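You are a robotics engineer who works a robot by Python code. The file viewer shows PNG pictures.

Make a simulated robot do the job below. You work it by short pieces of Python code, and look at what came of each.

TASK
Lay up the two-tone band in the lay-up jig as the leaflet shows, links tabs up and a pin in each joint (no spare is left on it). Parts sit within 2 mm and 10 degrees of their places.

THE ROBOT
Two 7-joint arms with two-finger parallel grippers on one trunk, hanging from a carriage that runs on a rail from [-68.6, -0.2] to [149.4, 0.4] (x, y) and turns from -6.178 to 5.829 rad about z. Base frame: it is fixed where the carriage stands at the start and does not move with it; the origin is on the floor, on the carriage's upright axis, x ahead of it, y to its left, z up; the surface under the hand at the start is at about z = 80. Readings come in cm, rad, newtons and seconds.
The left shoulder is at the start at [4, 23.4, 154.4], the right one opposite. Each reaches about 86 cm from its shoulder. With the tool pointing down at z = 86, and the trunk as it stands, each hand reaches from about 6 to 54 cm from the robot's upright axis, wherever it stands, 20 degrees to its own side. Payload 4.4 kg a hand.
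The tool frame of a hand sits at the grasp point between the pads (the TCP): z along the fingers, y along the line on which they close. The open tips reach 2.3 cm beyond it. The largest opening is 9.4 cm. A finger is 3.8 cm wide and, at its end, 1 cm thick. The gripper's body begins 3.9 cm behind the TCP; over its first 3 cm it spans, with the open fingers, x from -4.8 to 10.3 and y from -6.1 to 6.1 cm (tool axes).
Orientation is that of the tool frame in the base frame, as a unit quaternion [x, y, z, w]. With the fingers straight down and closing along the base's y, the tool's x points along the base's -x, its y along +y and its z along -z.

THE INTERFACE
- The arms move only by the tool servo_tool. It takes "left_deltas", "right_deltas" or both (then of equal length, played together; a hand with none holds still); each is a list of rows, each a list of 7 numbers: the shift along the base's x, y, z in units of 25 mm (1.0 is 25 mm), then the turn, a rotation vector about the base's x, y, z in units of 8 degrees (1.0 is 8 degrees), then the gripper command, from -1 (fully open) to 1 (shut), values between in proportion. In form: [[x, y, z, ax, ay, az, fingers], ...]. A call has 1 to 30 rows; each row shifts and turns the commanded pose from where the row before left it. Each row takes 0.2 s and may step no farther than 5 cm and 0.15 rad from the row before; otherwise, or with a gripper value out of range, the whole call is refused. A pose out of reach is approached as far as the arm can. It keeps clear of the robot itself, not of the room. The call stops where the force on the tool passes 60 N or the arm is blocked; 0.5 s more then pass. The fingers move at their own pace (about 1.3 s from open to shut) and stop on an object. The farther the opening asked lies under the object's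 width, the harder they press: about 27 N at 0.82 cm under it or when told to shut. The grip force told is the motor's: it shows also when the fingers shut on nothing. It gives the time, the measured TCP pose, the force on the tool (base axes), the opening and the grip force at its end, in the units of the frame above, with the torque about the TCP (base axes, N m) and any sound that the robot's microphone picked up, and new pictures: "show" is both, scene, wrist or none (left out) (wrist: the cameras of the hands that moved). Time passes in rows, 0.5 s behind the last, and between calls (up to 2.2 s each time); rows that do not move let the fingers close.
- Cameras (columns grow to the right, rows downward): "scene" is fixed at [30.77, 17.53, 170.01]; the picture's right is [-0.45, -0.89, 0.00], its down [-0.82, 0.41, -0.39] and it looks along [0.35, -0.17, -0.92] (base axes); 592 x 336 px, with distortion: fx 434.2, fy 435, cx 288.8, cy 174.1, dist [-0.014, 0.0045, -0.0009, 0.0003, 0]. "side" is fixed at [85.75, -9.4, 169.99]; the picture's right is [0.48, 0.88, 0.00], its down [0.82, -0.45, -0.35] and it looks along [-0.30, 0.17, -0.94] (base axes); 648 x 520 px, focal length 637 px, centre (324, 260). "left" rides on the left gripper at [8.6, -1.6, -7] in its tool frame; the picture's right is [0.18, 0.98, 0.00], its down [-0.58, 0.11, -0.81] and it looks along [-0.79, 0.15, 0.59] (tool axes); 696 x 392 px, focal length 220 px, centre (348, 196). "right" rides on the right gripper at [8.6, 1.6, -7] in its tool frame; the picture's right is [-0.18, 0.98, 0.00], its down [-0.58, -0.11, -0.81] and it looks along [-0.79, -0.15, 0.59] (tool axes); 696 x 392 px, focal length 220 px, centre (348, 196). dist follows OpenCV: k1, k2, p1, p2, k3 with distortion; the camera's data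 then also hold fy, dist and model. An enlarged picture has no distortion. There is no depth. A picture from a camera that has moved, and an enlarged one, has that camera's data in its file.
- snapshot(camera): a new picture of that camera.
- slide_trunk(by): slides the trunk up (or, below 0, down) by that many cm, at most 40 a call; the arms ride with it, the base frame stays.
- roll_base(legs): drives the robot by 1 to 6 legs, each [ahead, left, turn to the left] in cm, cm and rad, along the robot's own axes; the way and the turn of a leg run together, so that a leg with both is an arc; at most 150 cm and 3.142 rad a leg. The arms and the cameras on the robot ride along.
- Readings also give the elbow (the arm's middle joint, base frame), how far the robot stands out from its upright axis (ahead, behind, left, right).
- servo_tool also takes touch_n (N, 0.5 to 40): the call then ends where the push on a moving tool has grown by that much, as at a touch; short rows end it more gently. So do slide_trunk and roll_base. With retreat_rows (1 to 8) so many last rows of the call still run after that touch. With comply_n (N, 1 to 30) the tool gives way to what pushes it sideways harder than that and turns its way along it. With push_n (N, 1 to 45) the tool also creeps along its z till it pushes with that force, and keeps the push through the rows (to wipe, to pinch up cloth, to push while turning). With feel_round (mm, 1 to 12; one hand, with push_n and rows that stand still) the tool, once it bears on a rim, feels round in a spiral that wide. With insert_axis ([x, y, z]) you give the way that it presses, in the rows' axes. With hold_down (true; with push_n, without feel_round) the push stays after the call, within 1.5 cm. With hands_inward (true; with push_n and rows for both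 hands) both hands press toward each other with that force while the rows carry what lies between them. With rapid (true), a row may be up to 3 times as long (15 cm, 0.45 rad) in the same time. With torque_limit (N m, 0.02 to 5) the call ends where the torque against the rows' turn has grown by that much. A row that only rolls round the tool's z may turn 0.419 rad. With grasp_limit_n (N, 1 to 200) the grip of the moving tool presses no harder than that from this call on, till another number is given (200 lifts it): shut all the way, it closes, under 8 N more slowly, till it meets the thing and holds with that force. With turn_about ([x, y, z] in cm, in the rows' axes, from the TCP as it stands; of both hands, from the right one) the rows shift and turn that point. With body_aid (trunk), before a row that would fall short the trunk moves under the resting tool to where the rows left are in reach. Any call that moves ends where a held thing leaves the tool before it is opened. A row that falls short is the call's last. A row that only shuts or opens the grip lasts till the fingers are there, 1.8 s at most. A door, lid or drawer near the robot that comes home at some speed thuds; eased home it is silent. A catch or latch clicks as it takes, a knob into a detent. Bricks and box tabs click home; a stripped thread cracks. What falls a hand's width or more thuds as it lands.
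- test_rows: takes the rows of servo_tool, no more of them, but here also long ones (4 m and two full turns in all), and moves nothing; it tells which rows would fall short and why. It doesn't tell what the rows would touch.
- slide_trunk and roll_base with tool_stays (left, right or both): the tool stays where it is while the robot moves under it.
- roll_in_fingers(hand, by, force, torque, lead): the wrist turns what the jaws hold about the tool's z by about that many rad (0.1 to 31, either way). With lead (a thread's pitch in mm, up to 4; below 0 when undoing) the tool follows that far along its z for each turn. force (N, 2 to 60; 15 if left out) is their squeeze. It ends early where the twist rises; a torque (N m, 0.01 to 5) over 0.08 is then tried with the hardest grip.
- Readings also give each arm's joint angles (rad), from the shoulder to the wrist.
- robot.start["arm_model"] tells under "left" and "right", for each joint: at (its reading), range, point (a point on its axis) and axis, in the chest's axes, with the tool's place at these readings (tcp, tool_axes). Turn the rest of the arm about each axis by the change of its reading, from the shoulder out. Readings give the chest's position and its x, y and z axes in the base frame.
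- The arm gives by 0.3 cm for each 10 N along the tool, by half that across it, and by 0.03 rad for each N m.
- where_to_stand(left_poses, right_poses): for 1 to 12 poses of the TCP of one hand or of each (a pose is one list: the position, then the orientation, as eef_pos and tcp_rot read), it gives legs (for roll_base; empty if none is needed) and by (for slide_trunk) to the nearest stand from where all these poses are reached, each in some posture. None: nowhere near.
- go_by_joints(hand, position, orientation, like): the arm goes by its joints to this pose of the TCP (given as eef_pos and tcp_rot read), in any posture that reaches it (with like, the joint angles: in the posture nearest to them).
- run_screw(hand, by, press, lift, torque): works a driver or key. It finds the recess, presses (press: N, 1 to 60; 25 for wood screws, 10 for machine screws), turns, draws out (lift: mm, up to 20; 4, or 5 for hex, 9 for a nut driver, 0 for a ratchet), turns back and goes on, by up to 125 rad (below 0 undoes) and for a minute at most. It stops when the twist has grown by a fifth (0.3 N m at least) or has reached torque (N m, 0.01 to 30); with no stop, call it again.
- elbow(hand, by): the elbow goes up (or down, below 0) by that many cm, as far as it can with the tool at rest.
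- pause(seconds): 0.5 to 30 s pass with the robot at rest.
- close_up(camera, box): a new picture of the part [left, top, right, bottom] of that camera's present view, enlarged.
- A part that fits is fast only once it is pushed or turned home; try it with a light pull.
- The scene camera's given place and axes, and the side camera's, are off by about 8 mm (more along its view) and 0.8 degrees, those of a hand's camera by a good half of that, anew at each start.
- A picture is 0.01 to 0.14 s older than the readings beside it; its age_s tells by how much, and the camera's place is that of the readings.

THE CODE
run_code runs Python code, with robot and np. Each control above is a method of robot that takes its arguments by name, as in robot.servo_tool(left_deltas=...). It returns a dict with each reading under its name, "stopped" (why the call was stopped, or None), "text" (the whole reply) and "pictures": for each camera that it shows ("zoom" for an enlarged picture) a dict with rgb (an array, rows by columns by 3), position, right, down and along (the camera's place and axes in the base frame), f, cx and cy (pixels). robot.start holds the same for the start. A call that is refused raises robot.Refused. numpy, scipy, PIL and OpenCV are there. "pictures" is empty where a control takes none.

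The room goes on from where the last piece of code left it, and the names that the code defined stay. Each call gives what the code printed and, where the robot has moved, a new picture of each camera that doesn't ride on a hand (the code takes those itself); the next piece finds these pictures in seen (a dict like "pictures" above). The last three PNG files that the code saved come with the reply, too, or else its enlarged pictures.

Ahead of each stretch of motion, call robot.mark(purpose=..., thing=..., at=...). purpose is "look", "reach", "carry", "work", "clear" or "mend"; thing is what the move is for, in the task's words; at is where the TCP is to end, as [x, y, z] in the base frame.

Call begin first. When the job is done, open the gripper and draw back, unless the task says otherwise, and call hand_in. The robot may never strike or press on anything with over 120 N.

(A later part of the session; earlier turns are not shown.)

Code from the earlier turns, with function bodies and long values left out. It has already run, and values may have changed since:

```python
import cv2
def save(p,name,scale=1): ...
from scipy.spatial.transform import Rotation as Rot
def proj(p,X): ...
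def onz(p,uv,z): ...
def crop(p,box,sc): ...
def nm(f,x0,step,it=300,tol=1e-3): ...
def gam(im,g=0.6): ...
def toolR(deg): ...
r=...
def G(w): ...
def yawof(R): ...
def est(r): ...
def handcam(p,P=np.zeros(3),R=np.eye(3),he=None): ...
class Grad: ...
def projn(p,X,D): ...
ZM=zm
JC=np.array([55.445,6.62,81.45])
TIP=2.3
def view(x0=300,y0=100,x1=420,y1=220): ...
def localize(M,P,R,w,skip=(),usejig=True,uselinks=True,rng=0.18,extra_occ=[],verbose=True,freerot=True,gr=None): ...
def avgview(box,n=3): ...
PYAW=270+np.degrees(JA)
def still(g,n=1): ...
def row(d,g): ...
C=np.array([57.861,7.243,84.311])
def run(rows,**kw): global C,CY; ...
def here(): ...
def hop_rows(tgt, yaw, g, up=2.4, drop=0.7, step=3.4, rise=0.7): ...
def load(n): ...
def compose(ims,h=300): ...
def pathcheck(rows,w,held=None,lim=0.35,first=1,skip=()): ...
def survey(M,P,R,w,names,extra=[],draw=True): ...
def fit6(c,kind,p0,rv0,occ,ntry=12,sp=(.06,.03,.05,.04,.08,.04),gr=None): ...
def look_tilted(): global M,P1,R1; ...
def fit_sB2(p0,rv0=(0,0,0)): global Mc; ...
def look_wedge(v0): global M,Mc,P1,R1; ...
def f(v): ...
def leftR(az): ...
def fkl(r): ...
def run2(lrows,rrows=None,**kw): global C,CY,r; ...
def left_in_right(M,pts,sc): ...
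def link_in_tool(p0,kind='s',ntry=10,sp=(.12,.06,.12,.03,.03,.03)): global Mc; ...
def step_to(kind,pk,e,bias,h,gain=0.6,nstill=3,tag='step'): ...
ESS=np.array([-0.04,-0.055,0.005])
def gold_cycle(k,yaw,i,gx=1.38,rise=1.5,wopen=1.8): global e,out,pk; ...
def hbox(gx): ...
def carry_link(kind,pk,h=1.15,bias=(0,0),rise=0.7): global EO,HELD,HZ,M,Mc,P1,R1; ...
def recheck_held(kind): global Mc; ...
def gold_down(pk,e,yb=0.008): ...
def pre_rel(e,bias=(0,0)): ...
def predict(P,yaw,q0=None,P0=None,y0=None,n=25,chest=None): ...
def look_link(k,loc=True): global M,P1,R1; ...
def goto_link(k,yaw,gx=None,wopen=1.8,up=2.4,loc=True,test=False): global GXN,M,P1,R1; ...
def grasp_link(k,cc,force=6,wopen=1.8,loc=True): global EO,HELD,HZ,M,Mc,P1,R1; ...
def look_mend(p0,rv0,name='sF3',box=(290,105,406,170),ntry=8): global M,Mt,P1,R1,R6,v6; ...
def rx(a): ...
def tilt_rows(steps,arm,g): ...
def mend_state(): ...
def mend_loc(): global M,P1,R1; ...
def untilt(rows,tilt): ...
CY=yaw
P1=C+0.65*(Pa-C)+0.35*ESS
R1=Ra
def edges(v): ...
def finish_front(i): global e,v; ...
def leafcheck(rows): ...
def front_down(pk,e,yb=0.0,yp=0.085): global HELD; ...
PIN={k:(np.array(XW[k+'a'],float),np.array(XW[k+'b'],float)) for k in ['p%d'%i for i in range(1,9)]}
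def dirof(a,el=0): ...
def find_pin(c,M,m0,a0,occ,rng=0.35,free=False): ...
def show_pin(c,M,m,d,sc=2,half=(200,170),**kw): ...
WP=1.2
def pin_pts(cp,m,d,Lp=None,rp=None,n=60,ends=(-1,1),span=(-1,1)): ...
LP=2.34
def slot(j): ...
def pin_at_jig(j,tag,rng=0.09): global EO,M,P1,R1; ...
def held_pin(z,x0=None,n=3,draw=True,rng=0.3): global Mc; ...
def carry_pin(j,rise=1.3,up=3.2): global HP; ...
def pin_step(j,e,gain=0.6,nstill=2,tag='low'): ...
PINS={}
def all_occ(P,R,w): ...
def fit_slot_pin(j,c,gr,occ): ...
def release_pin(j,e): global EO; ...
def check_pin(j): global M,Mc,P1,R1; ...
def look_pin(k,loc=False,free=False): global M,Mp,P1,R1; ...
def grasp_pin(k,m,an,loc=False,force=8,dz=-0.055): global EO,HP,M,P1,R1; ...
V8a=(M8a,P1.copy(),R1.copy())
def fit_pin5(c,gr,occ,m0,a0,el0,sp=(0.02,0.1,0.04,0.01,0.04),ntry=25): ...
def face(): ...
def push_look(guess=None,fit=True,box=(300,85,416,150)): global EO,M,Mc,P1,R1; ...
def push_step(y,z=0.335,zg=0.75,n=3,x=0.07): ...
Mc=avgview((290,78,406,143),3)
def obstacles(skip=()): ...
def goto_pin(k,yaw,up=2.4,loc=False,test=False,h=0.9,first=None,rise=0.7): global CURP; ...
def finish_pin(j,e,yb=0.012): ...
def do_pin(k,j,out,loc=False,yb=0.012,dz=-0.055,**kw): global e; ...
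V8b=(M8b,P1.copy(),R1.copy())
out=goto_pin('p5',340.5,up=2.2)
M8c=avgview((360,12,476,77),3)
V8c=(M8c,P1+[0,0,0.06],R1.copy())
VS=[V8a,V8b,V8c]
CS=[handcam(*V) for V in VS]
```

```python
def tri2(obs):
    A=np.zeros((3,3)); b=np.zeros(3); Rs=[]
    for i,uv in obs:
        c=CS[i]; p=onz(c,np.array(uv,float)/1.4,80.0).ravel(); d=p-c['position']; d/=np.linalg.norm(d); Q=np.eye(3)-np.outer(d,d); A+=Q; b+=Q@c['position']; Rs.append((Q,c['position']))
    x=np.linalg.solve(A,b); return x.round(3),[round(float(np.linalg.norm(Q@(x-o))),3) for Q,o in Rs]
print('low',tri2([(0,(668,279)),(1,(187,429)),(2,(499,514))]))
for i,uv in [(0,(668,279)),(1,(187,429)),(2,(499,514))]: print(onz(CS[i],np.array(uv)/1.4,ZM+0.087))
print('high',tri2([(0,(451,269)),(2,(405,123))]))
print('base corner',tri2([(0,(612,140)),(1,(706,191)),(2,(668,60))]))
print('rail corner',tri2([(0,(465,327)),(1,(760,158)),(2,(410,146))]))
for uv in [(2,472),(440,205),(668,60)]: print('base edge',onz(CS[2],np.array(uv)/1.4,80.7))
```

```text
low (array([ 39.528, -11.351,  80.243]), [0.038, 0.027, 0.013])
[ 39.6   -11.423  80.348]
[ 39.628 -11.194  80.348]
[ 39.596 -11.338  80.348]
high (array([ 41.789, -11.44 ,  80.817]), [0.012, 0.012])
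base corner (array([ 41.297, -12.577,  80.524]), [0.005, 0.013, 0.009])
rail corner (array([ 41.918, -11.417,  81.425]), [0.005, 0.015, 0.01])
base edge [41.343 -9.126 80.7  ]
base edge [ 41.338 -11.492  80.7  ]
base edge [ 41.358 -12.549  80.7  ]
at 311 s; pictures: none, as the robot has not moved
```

```python
A8=np.array([39.53,-11.35,80.345]); B8=np.array([41.79,-11.44,80.92]); PIN['p8']=(A8,B8); CURP='p8'
D8=(B8-A8)/np.linalg.norm(B8-A8); EL8=np.arcsin(D8[2]); yaw8=np.degrees(np.arctan2(D8[1],D8[0]))+360; print(np.degrees(EL8),yaw8)
GX8=1.50; m8=(A8+B8)/2
tgt=np.r_[m8[:2]-GX8*toolR(yaw8)[:2,0],ZM+1.05+TIP]; print(tgt,'face x',tgt[0]+1.87)
rows=hop_rows(tgt,yaw8,G(WP),up=2.4); pathcheck(rows,WP); print(leafcheck(rows),predict(tgt,yaw8)); print(robot.test_rows(right_deltas=rows)['text'])
robot.mark(purpose='reach',thing='pin',at=[float(tgt[0]),float(tgt[1]),ZM+0.2+TIP])
run(rows)
P,R=est(r); P1,R1=0.7*here()+0.3*P+[0,0,0.04],R; M=view(200,40,520,200); Mp=avgview((295,95,411,160),3); c=handcam(Mp,P1,R1); gr=Grad(Mp,0.9,0.012); g2=Grad(Mp,2.0,0.012); cp=c['position']
def f8(v,g):
    X,D,Wt=pin_pts(cp,m8+[v[0],v[1],0],dirof(np.radians(yaw8)+v[2],EL8),n=30); uv,n,_=projn(c,X,D); return -g.score(uv,n)@Wt/Wt.sum()
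cand=[np.array([x,y,a]) for x in np.arange(-.3,.31,.04) for y in np.arange(-.3,.31,.02) for a in(-.03,0,.03)]; sc=[f8(v,g2) for v in cand]
v,s=min([nm(lambda v:f8(v,gr),cand[i],[.015,.01,.008],200) for i in np.argsort(sc)[:8]],key=lambda o:o[1]); print(v,s,P-here())
m=m8+[v[0],v[1],0]; an=np.radians(yaw8)+v[2]
im=cv2.resize(gam(M['rgb'],0.7),None,fx=0.5,fy=0.5,interpolation=cv2.INTER_AREA); t=show_pin(c,Mp,m,dirof(an,EL8),sc=im.shape[0]/260,half=(130,130)); h=min(im.shape[0],t.shape[0]); save(np.hstack([im[:h],t[:h]]),'a.png')
```

```text
14.263758192103255 357.7195146753181
[ 39.161 -11.335  83.611] face x 41.03118799121043
path rows 15 least clearance (0.6, 'rack', np.float64(15.0))
4.870508301364669 (array([-0.97,  0.93, -0.38,  2.01,  0.16, -0.8 , -0.99]), array([ 50., -30., 125.]), np.float64(12.4))
every row is in reach
t 314.7  w 1.23 F [-0.8  0.1  0.3] elb [ 49. -30. 125.] leaf 13 q7 -0.997
[ 0.101 -0.036  0.011] -0.8673981306082172 [-0.066  0.005  0.131]
at 315 s; pictures: scene, side, a.png
```

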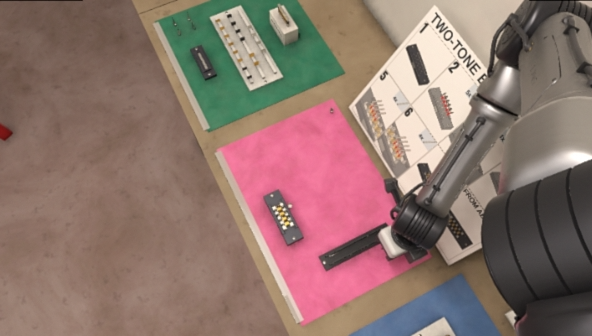

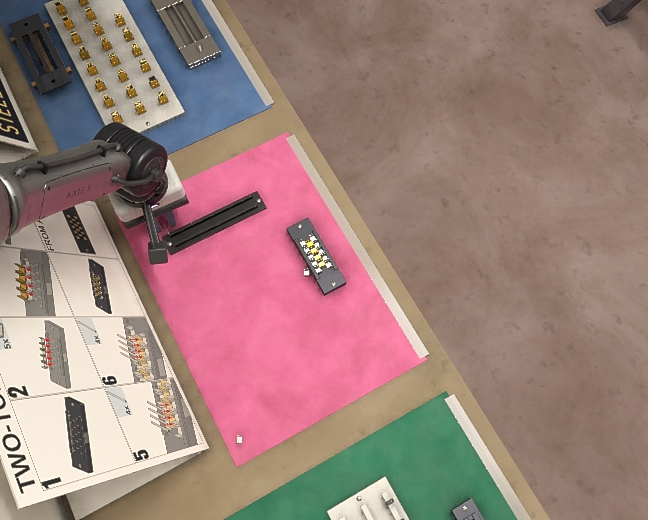

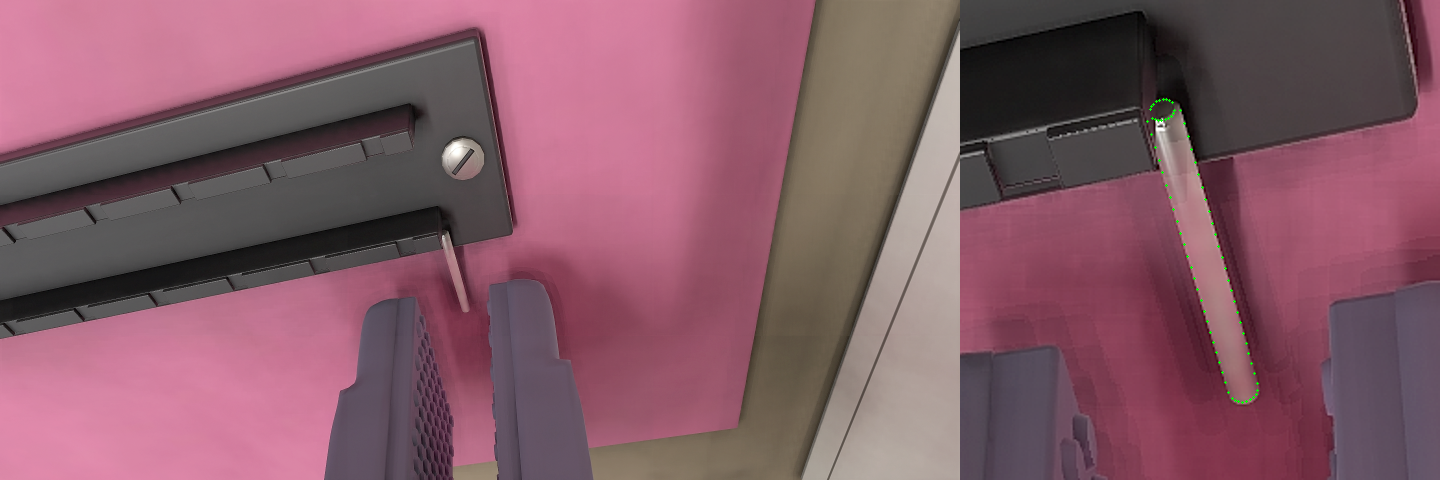

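```python
yaw=yawof(R1); tgt=np.r_[m[:2]-GX8*toolR(yaw)[:2,0],ZM+0.2+TIP-0.06]; EO=P1-C; EO[2]=ESS[2]; d=tgt-here(); g=G(WP); print(d)
run([row([d[0]-0.01,d[1],d[2]*0.45],g),row([0,0,d[2]*0.35],g),row([0,0,d[2]*0.14],g),row([0,0,d[2]*0.06],g)]+still(g,1)+still(1,1),grasp_limit_n=8)
P,R=est(r); EO=ESS.copy(); print(P,here(),r['right_width'],r['right_grasp_force'])
DT=np.array([np.cos(EL8),0,-np.sin(EL8)])
def held_pin8(zc,x0,rng=0.3,n=3,Mi=None):
    global Mc
    Mc=Mi or avgview((300,88,416,153),n); c=handcam(Mc); gr=Grad(Mc,0.9,0.012)
    def f(v):
        s0=(1.95-v[0])/DT[0]/(LP/2-0.04); X,D,Wt=pin_pts(c['position'],np.array([v[0],v[1],zc]),DT,n=14,ends=(1,),span=(s0,1)); Wt=np.r_[np.ones(28),np.full(9,3.),np.full(9,2.)]; uv,n_,_=projn(c,X,D); return -gr.score(uv,n_)@Wt/Wt.sum()
    cand=[np.array([x,y]) for x in x0+np.arange(-rng,rng+.001,0.015) for y in np.arange(-0.06,0.061,0.012)]; sc=[f(v) for v in cand]
    v,s=min([nm(f,cand[i],[.008,.008],80) for i in np.argsort(sc)[:5]],key=lambda o:o[1]); h=np.array([v[0],v[1],zc]); print('held pin',h,'score %.2f'%-s)
    save(show_pin(c,Mc,h,DT,sc=4,half=(110,90),ends=(1,),span=((1.95-v[0])/DT[0]/(LP/2-0.04),1)),'b.png'); return h,-s
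zc=ZM+0.2+TIP-m8[2]; print(zc); HP,s=held_pin8(zc,GX8)
```

```text
[ 0.121 -0.038 -0.91 ]
t 316.5  w 0.07 F [0.1 0.3 0.3] elb [ 49. -30. 124.] leaf 12 q7 -1.007
[ 39.172 -11.402  82.791] [ 39.272 -11.373  82.701] 0.07 27.1
2.128844515982891
held pin [1.456 0.02  2.129] score 0.87
at 316 s; pictures: scene, side, b.png
```

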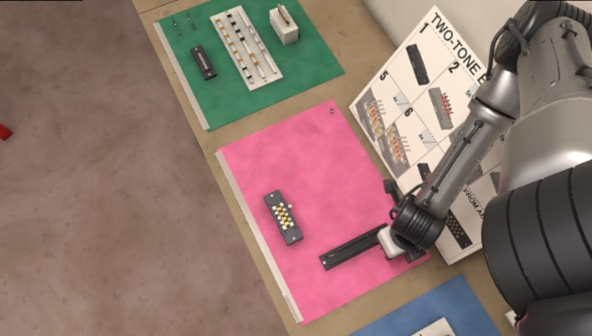

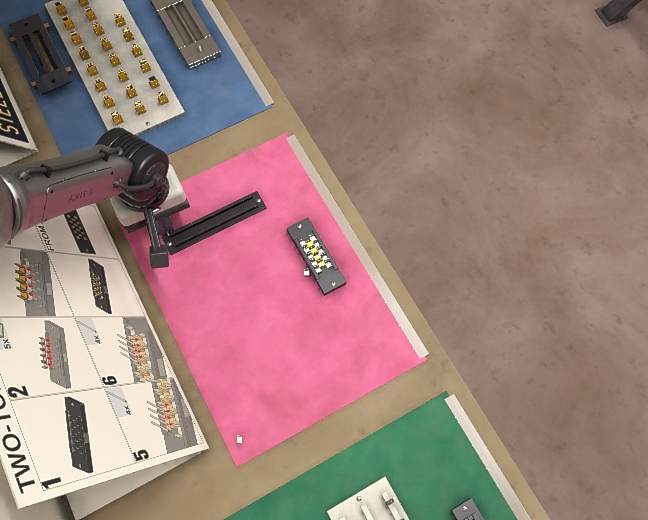

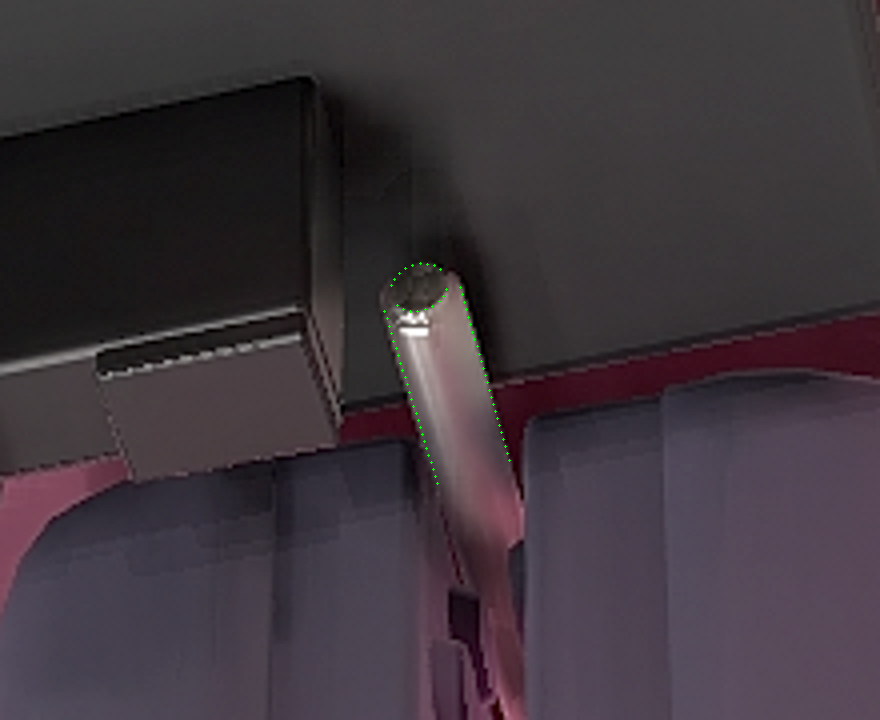

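```python
TILT=float(np.degrees(EL8)); RT=rx(TILT)@toolR(PYAW); j=0
ZT=JC[2]+0.797+0.065-(RT@[1.87,0,TIP])[2]
tgt=slot(0)-RT@HP; tgt[2]=ZT+0.3; tgt[0]+=0.02; tgt[1]-=0.01; print(tgt,ZT)
f=np.array([-0.2,0,0]); rows0=hop_rows(tgt-f,PYAW,1,up=3.9,drop=0.6,rise=1.3); rows0[0][0]+=f[0]/2.5; pathcheck(rows0,0.2,lim=0.3); print(leafcheck(rows0))
n=len(rows0); fr=np.clip((np.arange(1,n+1)-2)/(n-5),0,1); Y=CY+np.cumsum([q[5] for q in rows0])*8; Rp=toolR(CY); rows=[]
for q,y,t in zip(rows0,Y,fr):
    Rn=toolR(y)@Rot.from_rotvec([0,-np.radians(TILT)*t,0]).as_matrix(); rv=np.degrees(Rot.from_matrix(Rn@Rp.T).as_rotvec())/8; Rp=Rn; rows.append([*q[:3],*map(float,rv),1])
print(np.abs(Rp-RT).max(),max(np.linalg.norm(q[3:6]) for q in rows)*8); tt=robot.test_rows(right_deltas=rows)['text']; print(tt); assert 'every row' in tt
robot.mark(purpose='carry',thing='pin',at=[float(tgt[0]),float(tgt[1]),float(ZT)])
run(rows); CY=PYAW
old=HP.copy(); HP,s=held_pin8(HP[2],HP[0],rng=0.045); print(HP-old); im1=load('b.png')
e=pin_at_jig(0,'hover',0.15); print('pin direction',R1@DT,'corner',P1+R1@[1.87,0,TIP]-slot(0)); compose([im1,load('a.png')],500)
```

```text
[53.379  7.492 85.302] 85.00183602220314
path rows 15 least clearance (0.75, 'gP0', np.float64(15.0))
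4.819421633494947
0.0004927717179462888 7.896094347054648
every row is in reach
t 319.6  w 0.08 F [ 0.4 -0.2  0.2] elb [ 46. -25. 116.] leaf 12 q7 -0.223
held pin [1.461 0.02  2.129] score 0.83
[0.005 0.    0.   ]
loc n 3969 shift [0.175 0.021 0.156] rot(deg) [-0.026 -0.03  -0.005] score 0.67
err vs command hover [ 0.135 -0.034  0.161]
hover tcp [53.553  7.514 85.458] yaw -0.23 tilt [-0.2  14.21] pin rel slot [0.181 0.01  1.583]
pin direction [-0.001 -1.    -0.002] corner [ 0.201 -0.344  1.316]
at 320 s; pictures: scene, side, c.png
```

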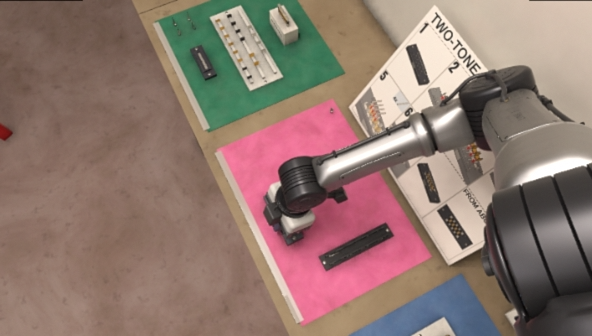

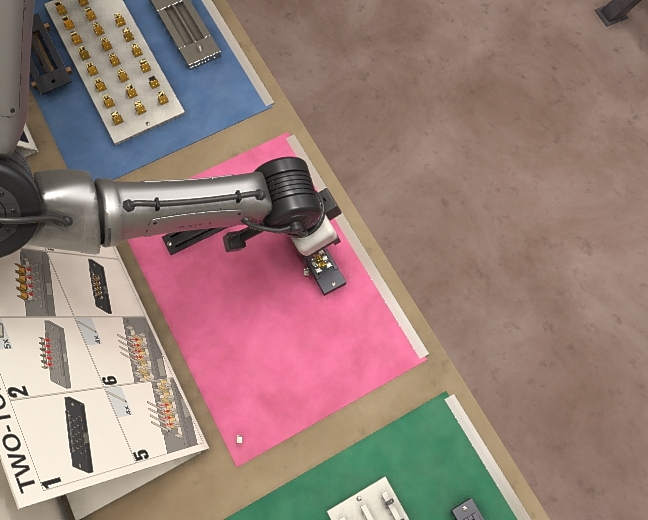

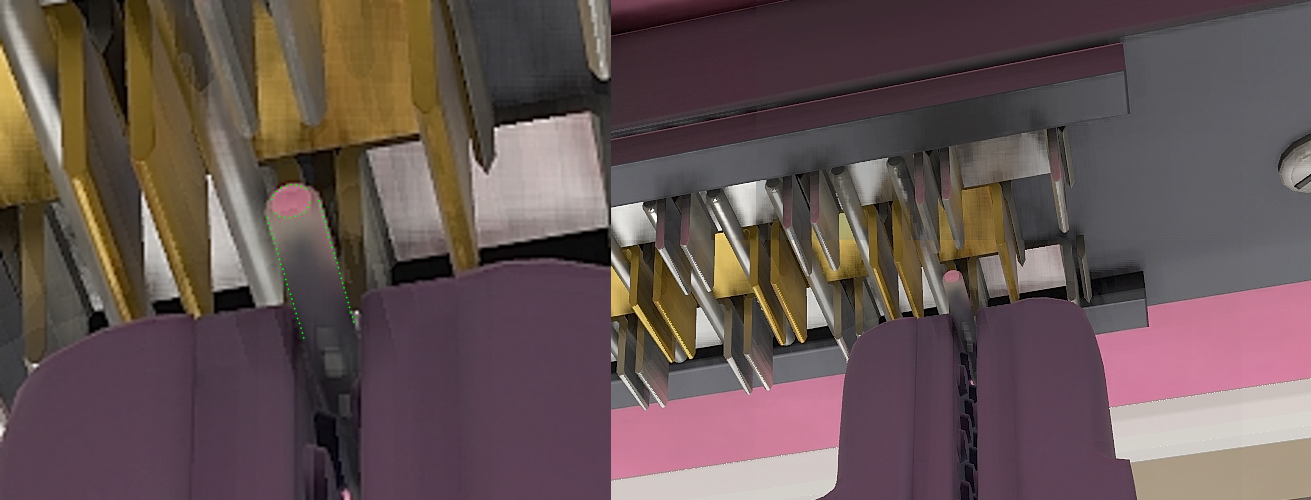

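```python
ZPIN=ZT+0.11; e=pin_step(0,e,gain=0.55,nstill=3)
ZPIN=ZT+0.005; e=pin_step(0,e,gain=0.6,tag='trim'); print('corner',P1+R1@[1.87,0,TIP]-slot(0))
if abs(e[0])>0.04 or abs(e[1])>0.035 or P1[2]>ZPIN+0.06: e=pin_step(0,e,gain=0.55,tag='trim'); print('corner',P1+R1@[1.87,0,TIP]-slot(0))
```

```text
t 320.7  w 0.08 F [-0.1 -0.4  0.5] elb [ 46. -25. 115.] leaf 13 q7 -0.223
loc n 3800 shift [-0.161 -0.021 -0.024] rot(deg) [-0.04  -0.019 -0.026] score 0.67
err vs command low [-0.027 -0.055  0.137]
low tcp [53.292  7.487 85.088] yaw -0.08 tilt [-0.23 14.19] pin rel slot [-0.077 -0.017  1.213]
t 321.4  w 0.08 F [ 0.2  0.2 -0. ] elb [ 46. -25. 116.] leaf 13 q7 -0.225
loc n 3697 shift [-0.044 -0.009 -0.022] rot(deg) [-0.038 -0.021 -0.025] score 0.67
err vs command trim [-0.071 -0.064  0.114]
trim tcp [53.295  7.489 84.985] yaw -0.08 tilt [-0.22 14.19] pin rel slot [-0.075 -0.016  1.11 ]
corner [-0.055 -0.369  0.843]
t 322.1  w 0.08 F [-0.4 -0.3  0.4] elb [ 46. -25. 115.] leaf 13 q7 -0.227
loc n 3699 shift [ 0.042 -0.049 -0.021] rot(deg) [-0.036 -0.006 -0.022] score 0.66
err vs command trim [-0.028 -0.113  0.093]
trim tcp [53.378  7.448 84.985] yaw -0.08 tilt [-0.24 14.19] pin rel slot [ 0.008 -0.056  1.111]
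corner [ 0.028 -0.41   0.844]
at 322 s; pictures: scene, side, a.png
```

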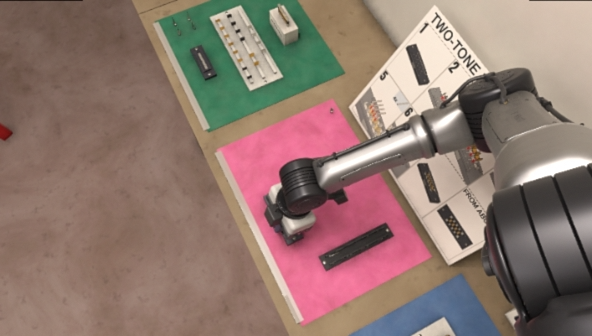

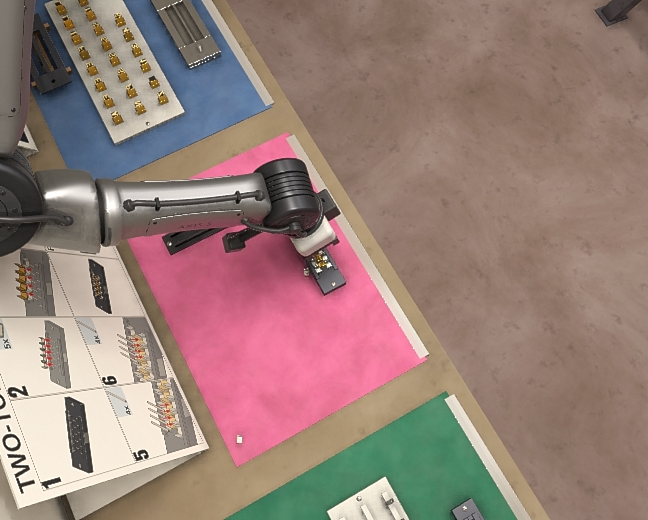

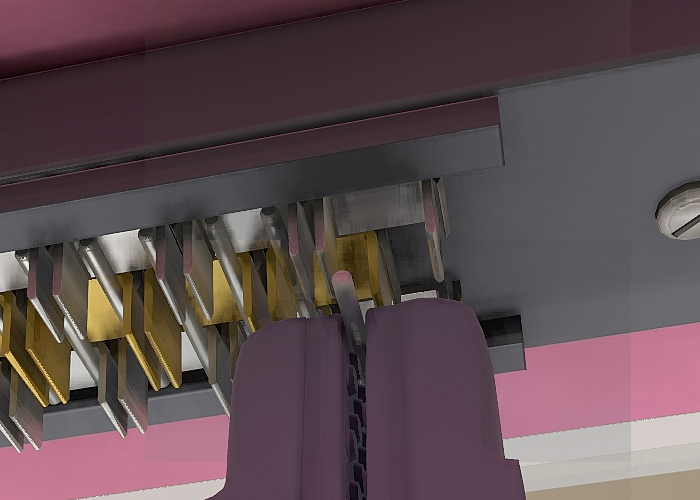

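```python
ZPIN=ZT+0.01; e=pin_step(0,e,gain=0.45,tag='trim'); print('corner',P1+R1@[1.87,0,TIP]-slot(0))
if abs(e[0])<0.055 and -0.04<e[1]<0.04:
    robot.mark(purpose='clear',thing='pin',at=[float(x) for x in here()+[0,0,0.7]])
    run([row([np.clip(-e[0]*0.4,-.02,.02),np.clip(-e[1]*0.3,-.015,.015),0.02],1)]+still(G(WP),1)); check_pin(0)
else: print('NOT RELEASED')
```

```text
t 322.8  w 0.08 F [-0.2 -0.3 -0.2] elb [ 46. -25. 115.] leaf 13 q7 -0.225
loc n 3714 shift [0.056 0.052 0.071] rot(deg) [-0.037 -0.012 -0.025] score 0.66
err vs command trim [ 0.028 -0.061  0.164]
trim tcp [53.43   7.525 85.083] yaw -0.08 tilt [-0.23 14.19] pin rel slot [0.06  0.021 1.208]
corner [ 0.08  -0.333  0.941]
NOT RELEASED
at 323 s; pictures: scene, side, a.png
```

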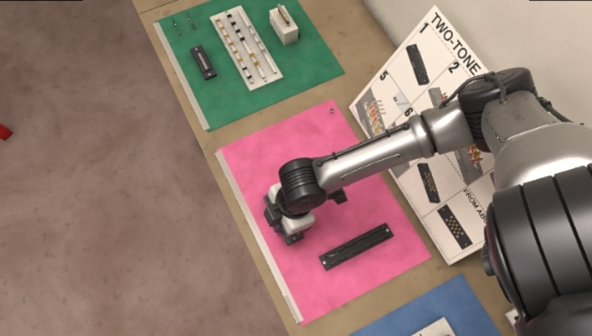

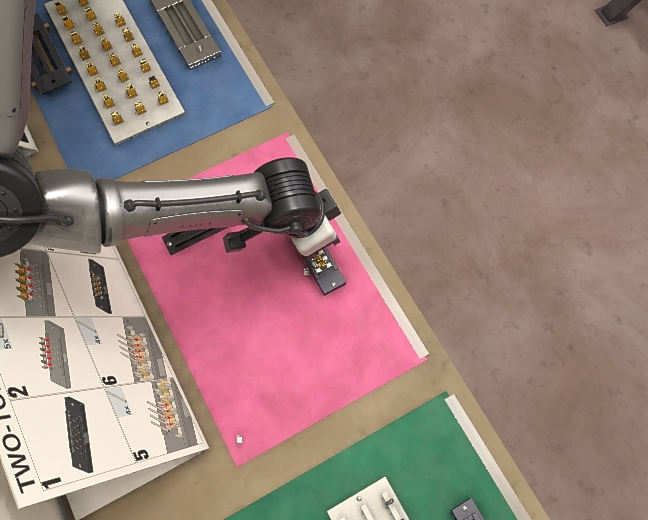

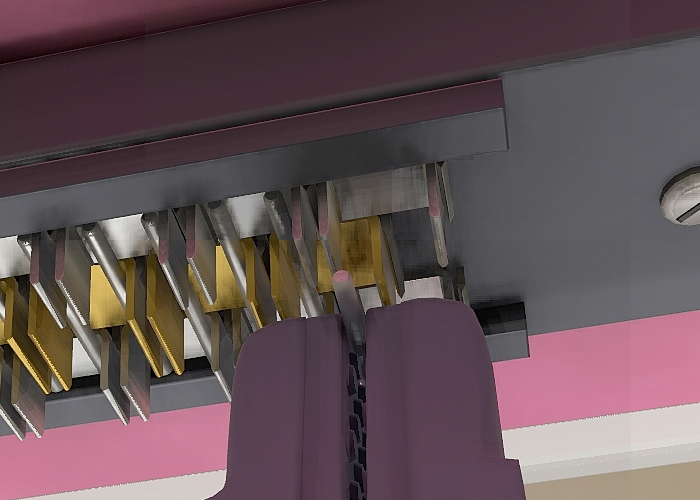

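```python
robot.mark(purpose='carry',thing='pin',at=[53.37,7.5,85.0])
run([row([-0.02,-0.005,-0.035],1)]+still(1,2)); e=pin_at_jig(0,'trim'); print('corner',P1+R1@[1.87,0,TIP]-slot(0))
if abs(e[0])<0.055 and -0.045<e[1]<0.04:
    robot.mark(purpose='clear',thing='pin',at=[float(x) for x in here()+[0,0,0.7]])
    run(still(G(WP),1)); check_pin(0)
else: print('NOT RELEASED')
```

```text
t 323.5  w 0.08 F [-0.1 -0.4  0.2] elb [ 46. -25. 115.] leaf 12 q7 -0.227
loc n 3772 shift [ 0.024  0.019 -0.065] rot(deg) [-0.028 -0.017 -0.025] score 0.67
err vs command trim [ 0.052 -0.042  0.099]
trim tcp [53.434  7.539 84.983] yaw -0.08 tilt [-0.23 14.2 ] pin rel slot [0.065 0.035 1.108]
corner [ 0.085 -0.319  0.841]
NOT RELEASED
at 324 s; pictures: scene, side, a.png
```

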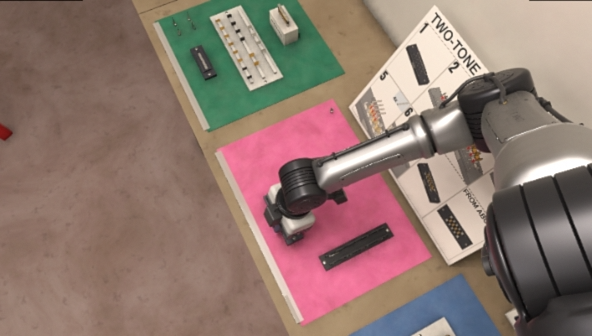

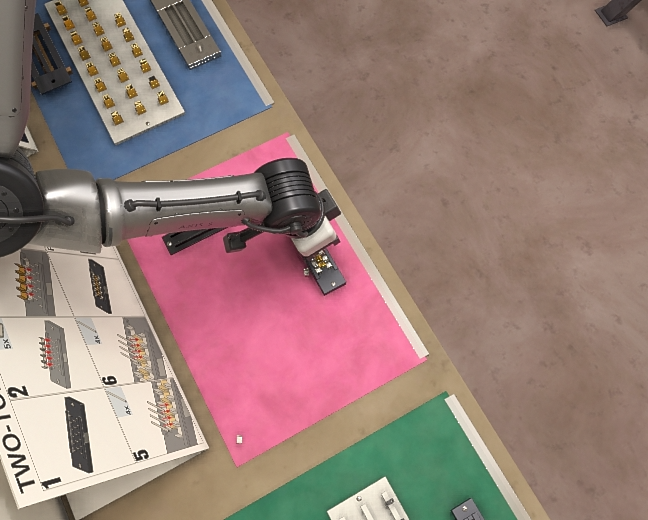

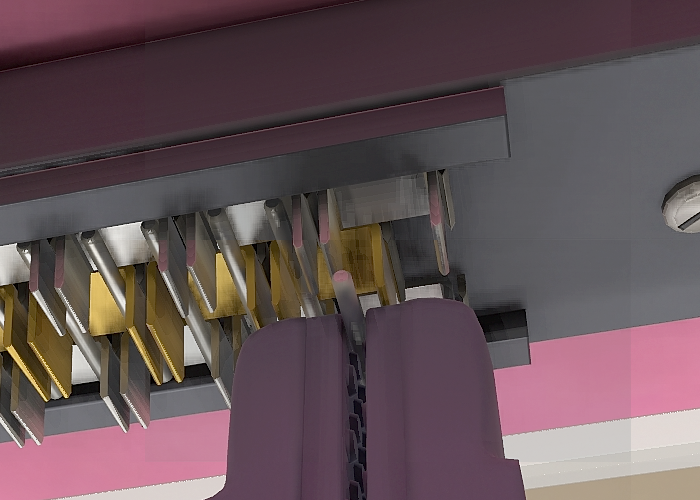

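```python
run([row([-0.028,-0.02,0.008],1)]+still(1,1)); e=pin_at_jig(0,'trim'); print('corner',P1+R1@[1.87,0,TIP]-slot(0))
if abs(e[0])<0.06 and -0.045<e[1]<0.04:
    robot.mark(purpose='clear',thing='pin',at=[float(x) for x in here()+[0,0,0.7]])
    run(still(G(WP),1)); check_pin(0)
else: print('NOT RELEASED')
```

```text
t 324.0  w 0.08 F [-0.2 -0.3  0.2] elb [ 46. -25. 115.] leaf 12 q7 -0.227
loc n 3713 shift [ 0.026  0.019 -0.007] rot(deg) [-0.038 -0.021 -0.031] score 0.66
err vs command trim [ 0.078 -0.023  0.092]
trim tcp [53.433  7.538 84.984] yaw -0.09 tilt [-0.22 14.19] pin rel slot [0.063 0.034 1.109]
corner [ 0.083 -0.32   0.842]
NOT RELEASED
at 324 s; pictures: scene, side, a.png
```

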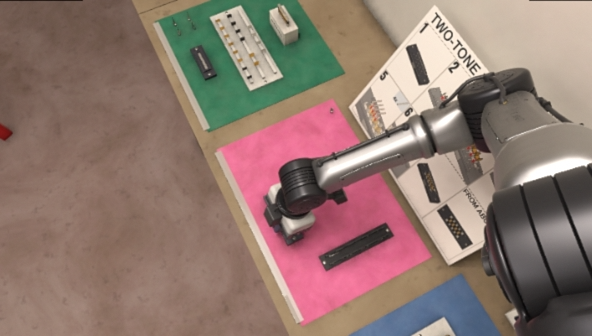

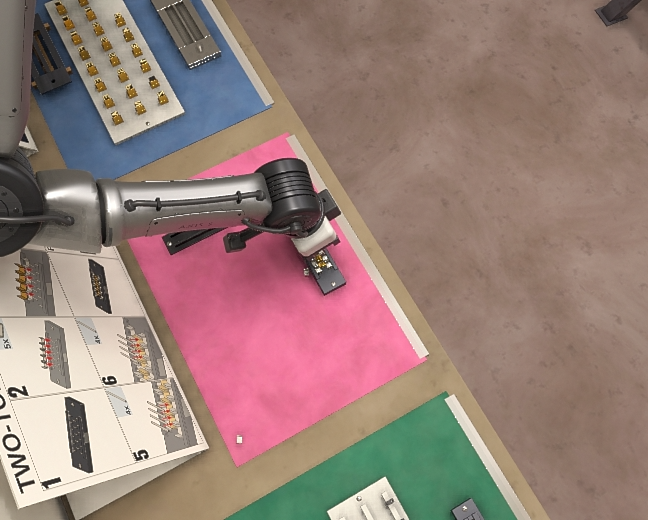

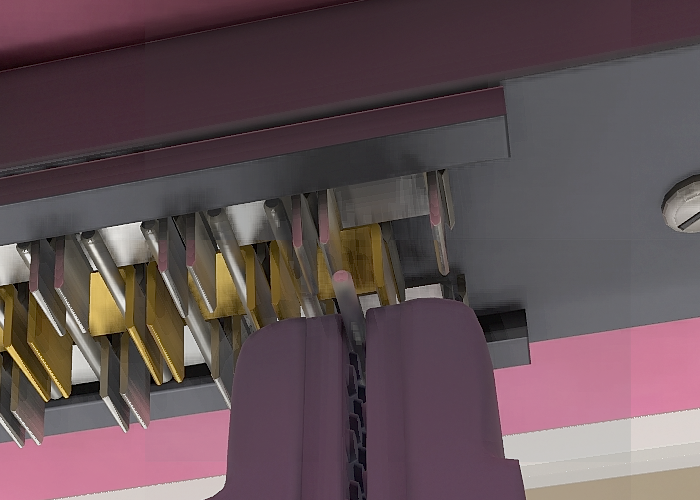

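```python
for t in range(3):
    run(still(1,2)); e=pin_at_jig(0,'settle')
    if abs(e[0])<0.055 and -0.045<e[1]<0.04: break
if abs(e[0])<0.055 and -0.045<e[1]<0.04:
    robot.mark(purpose='clear',thing='pin',at=[float(x) for x in here()+[0,0,0.7]])
    run(still(G(WP),1)); check_pin(0)
else: print('NOT RELEASED')
```

```text
t 324.5  w 0.08 F [ 0.2 -0.1  0.1] elb [ 46. -25. 115.] leaf 12 q7 -0.227
loc n 3703 shift [-0.003 -0.003 -0.001] rot(deg) [-0.039 -0.017 -0.024] score 0.66
err vs command settle [ 0.075 -0.025  0.091]
settle tcp [53.43   7.536 84.982] yaw -0.08 tilt [-0.23 14.19] pin rel slot [0.06  0.031 1.108]
t 325.0  w 0.08 F [-0.2  0.1  0. ] elb [ 46. -25. 115.] leaf 12 q7 -0.227
loc n 3701 shift [0.002 0.    0.001] rot(deg) [-0.037 -0.023 -0.029] score 0.66
err vs command settle [ 0.077 -0.025  0.092]
settle tcp [53.432  7.536 84.983] yaw -0.09 tilt [-0.22 14.19] pin rel slot [0.063 0.032 1.109]
t 325.5  w 0.08 F [0.  0.1 0.2] elb [ 46. -25. 115.] leaf 12 q7 -0.227
loc n 3700 shift [ 0.001 -0.002  0.001] rot(deg) [-0.029 -0.026 -0.023] score 0.68
err vs command settle [ 0.078 -0.027  0.093]
settle tcp [53.433  7.534 84.985] yaw -0.08 tilt [-0.22 14.2 ] pin rel slot [0.064 0.031 1.11 ]
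NOT RELEASED
at 326 s; pictures: scene, side, a.png
```

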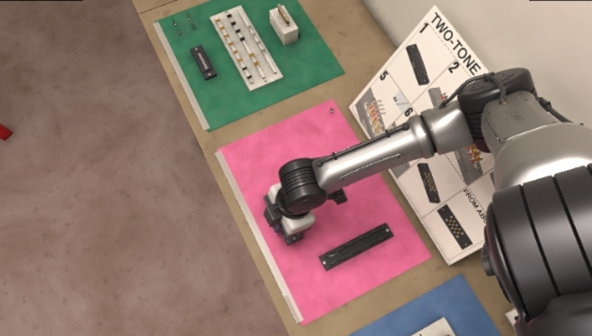

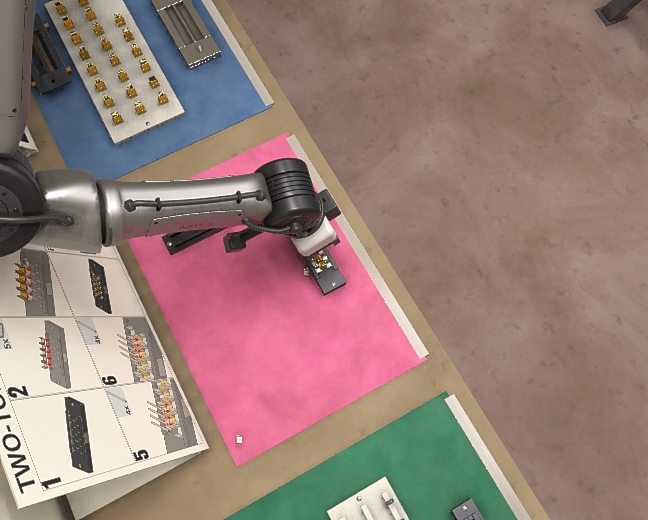

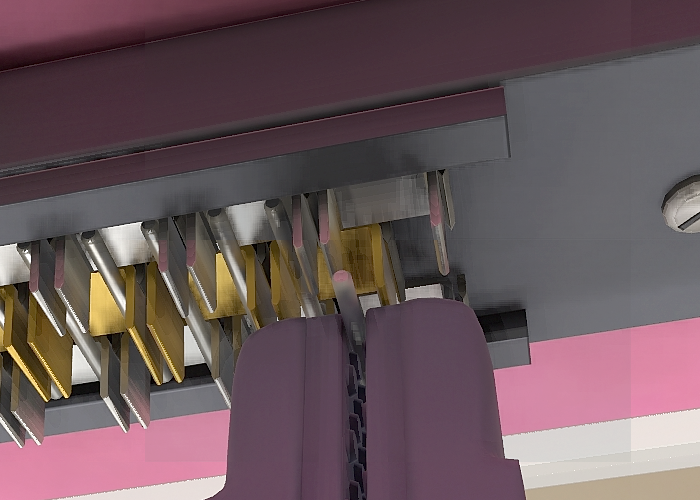

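```python
robot.mark(purpose='carry',thing='pin',at=[53.37,7.5,85.02])
run([row([-0.02,-0.005,0.035],1)]+still(1,2)); e=pin_at_jig(0,'trim'); print('corner',P1+R1@[1.87,0,TIP]-slot(0))
if -0.06<e[0]<0.05 and -0.045<e[1]<0.04:
    robot.mark(purpose='clear',thing='pin',at=[float(x) for x in here()+[0,0,0.7]])
    run(still(G(WP),1)); check_pin(0)
else: print('NOT RELEASED')
```

```text
t 326.2  w 0.08 F [ 0.  -0.3  0.2] elb [ 46. -25. 115.] leaf 12 q7 -0.227
loc n 3744 shift [ 0.019  0.003 -0.035] rot(deg) [-0.027 -0.005 -0.026] score 0.67
err vs command trim [ 0.097 -0.024  0.058]
trim tcp [53.432  7.532 84.985] yaw -0.09 tilt [-0.24 14.2 ] pin rel slot [0.062 0.029 1.11 ]
corner [ 0.082 -0.325  0.843]
NOT RELEASED
at 326 s; pictures: scene, side, a.png
```

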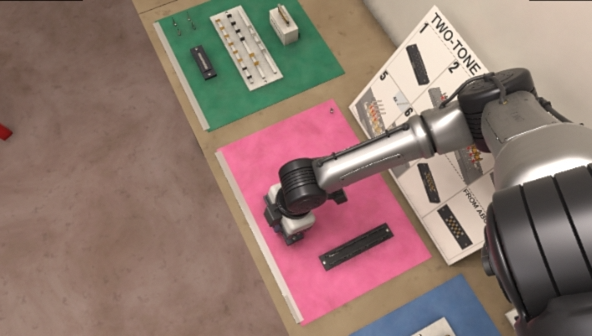

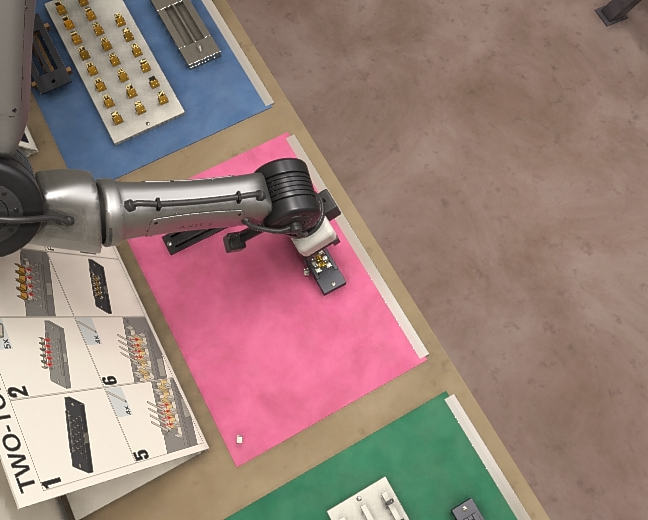

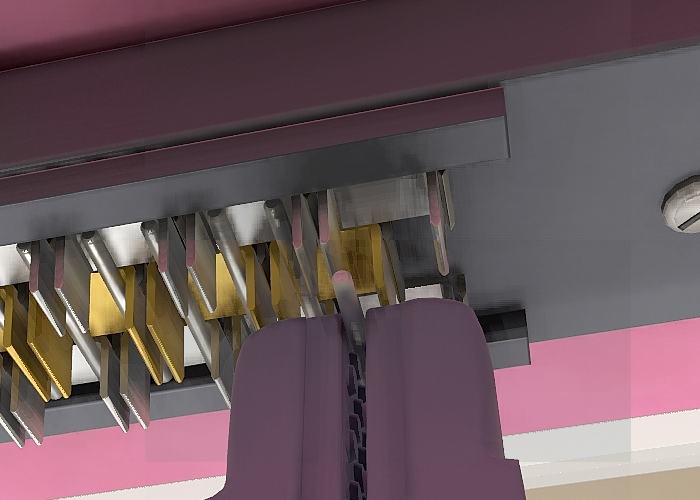

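```python
run([row([-0.04,-0.015,0.0],1)]+still(1,2)); e=pin_at_jig(0,'trim'); print('corner',P1+R1@[1.87,0,TIP]-slot(0))
if -0.068<e[0]<0.066 and -0.05<e[1]<0.04:
    robot.mark(purpose='clear',thing='pin',at=[float(x) for x in here()+[0,0,0.7]])
    run(still(G(WP),1)); check_pin(0)
else: print('NOT RELEASED')
```

```text
t 326.9  w 0.08 F [-0.2 -0.2 -0. ] elb [ 46. -25. 116.] leaf 13 q7 -0.223
loc n 3710 shift [-0.068 -0.039  0.101] rot(deg) [-0.03  -0.028 -0.03 ] score 0.68
err vs command trim [ 0.029 -0.063  0.158]
trim tcp [53.323  7.478 85.085] yaw -0.09 tilt [-0.22 14.2 ] pin rel slot [-0.046 -0.026  1.211]
corner [-0.026 -0.379  0.943]
t 327.7  w 1.15 F [ 0.1 -0.1 -0.1] elb [ 46. -25. 116.] leaf 13 q7 -0.223
loc n 3876 shift [-0.021  0.001 -0.004] rot(deg) [-0.022 -0.036 -0.028] score 0.68
slot 0 offset mm [-0.58  0.46] yaw -0.0 score 0.84 visible 95 end pts 16
at 328 s; pictures: scene, side, a.png, b.png
```

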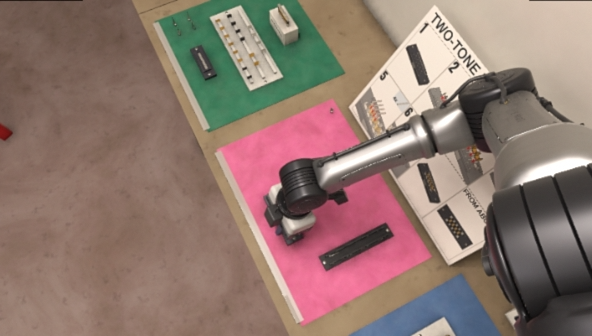

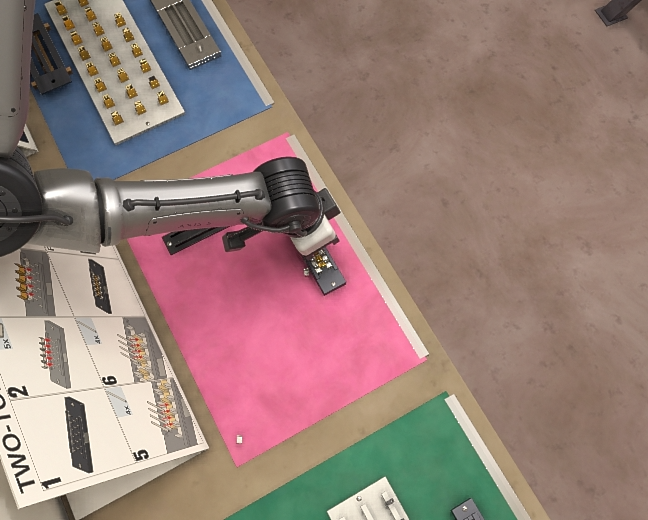

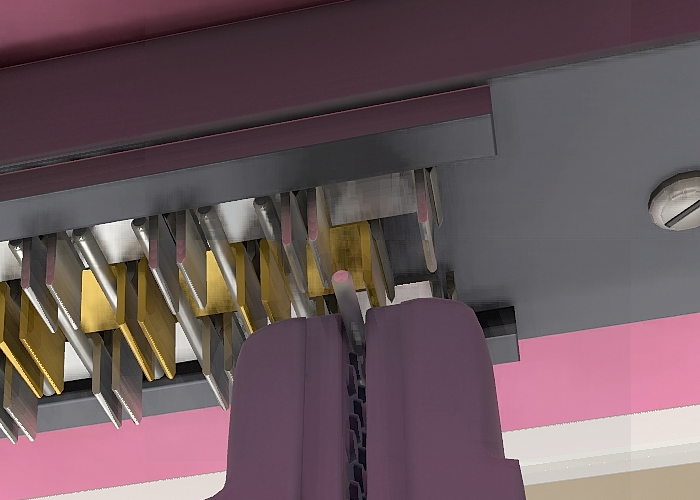

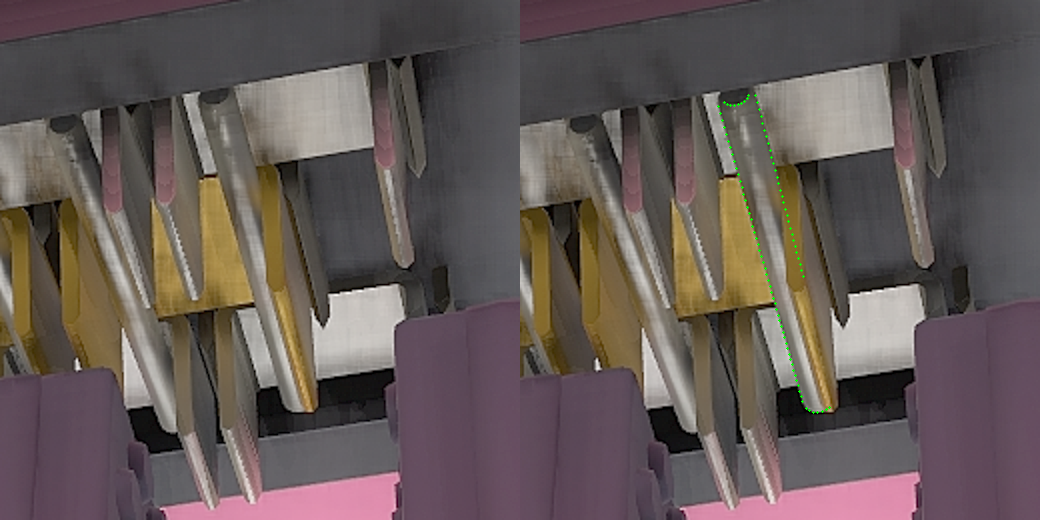

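```python
robot.mark(purpose='clear',thing='lay-up jig',at=[56.2,10.2,87.0])
EO=P1-C; d=np.array([56.2,10.2,87.0])-here()
rows=[row([0,0,0.8],G(1.5)),row([d[0]*0.3,d[1]*0.3,0.6],G(2.5)),row([d[0]*0.45,d[1]*0.45,0.4],G(3.5)),row([d[0]*0.25,d[1]*0.25,d[2]-1.8],G(4))]
for q,a in zip(rows,(0.2,0.35,0.3,0.15)): q[3]=-TILT*a/8
run(rows); TILT=0
P,R=est(r); w=r['right_width']; M=avgview((250,45,470,150),2); P1,R1,Xp=localize(M,here(),R,w,rng=0.21)
names=['sB0','sB1','sB2','sB3','sB4','gP0','gP1','gP2','gP3','sF0','sF1','sF2','sF3','sF4']
im=survey(M,P1,R1,w,names); c=handcam(M,P1,R1); gr=Grad(M,0.9,0.012); occ=all_occ(P1,R1,w)
for jj in range(8): PINS[jj]=fit_slot_pin(jj,c,gr,occ)[:3]
u0=proj(c,JC+[0,0,0.3])[0]; raw,off=crop(M,[u0[0]-430,u0[1]-220,u0[0]+430,u0[1]+220],1.8); save(gam(raw,0.7),'a.png')
```

```text
t 329.0  w 4.06 F [-0.2 -0.1  0.1] elb [ 50. -20. 114.] leaf 17 q7 -0.15
loc n 5179 shift [-0.016 -0.018 -0.052] rot(deg) [ 0.007  0.011 -0.052] score 0.67
sB0 [-0.08  0.18] yaw -0.2 score 0.66
sB1 [-0.06  0.16] yaw 0.1 score 0.74
sB2 [0.21 0.22] yaw -1.3 score 0.71
sB3 [0.22 0.08] yaw 0.0 score 0.72
sB4 [0.24 0.08] yaw -0.5 score 0.75
gP0 [-0.15 -0.21] yaw 0.1 score 0.75
gP1 [ 0.04 -0.01] yaw -0.5 score 0.75
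gP2 [-0.19 -0.22] yaw -1.1 score 0.74
gP3 [-0.15 -0.18] yaw 0.5 score 0.74
sF0 [ 0.14 -0.51] yaw -0.1 score 0.76
sF1 [ 0.24 -0.52] yaw 0.1 score 0.75
sF2 [ 0.07 -0.25] yaw 0.9 score 0.72
sF3 [ 0.07 -0.04] yaw -1.2 score 0.72
sF4 [-0.12 -0.1 ] yaw -1.3 score 0.76
slot 0 offset mm [-0.6   0.42] yaw -0.0 score 0.82 visible 121 end pts 27
slot 1 offset mm [0.14 0.51] yaw 0.7 score 0.85 visible 127 end pts 27
slot 2 offset mm [-0.39  0.4 ] yaw 0.1 score 0.84 visible 127 end pts 27
slot 3 offset mm [-0.21  0.48] yaw 0.1 score 0.84 visible 127 end pts 27
slot 4 offset mm [-0.29  0.38] yaw -0.4 score 0.83 visible 127 end pts 27
slot 5 offset mm [-0.04  0.26] yaw -0.2 score 0.83 visible 103 end pts 26
slot 6 offset mm [0.07 0.42] yaw 0.1 score 0.83 visible 104 end pts 27
slot 7 offset mm [0.04 0.16] yaw -0.6 score 0.86 visible 99 end pts 24
at 329 s; pictures: scene, side, a.png
```

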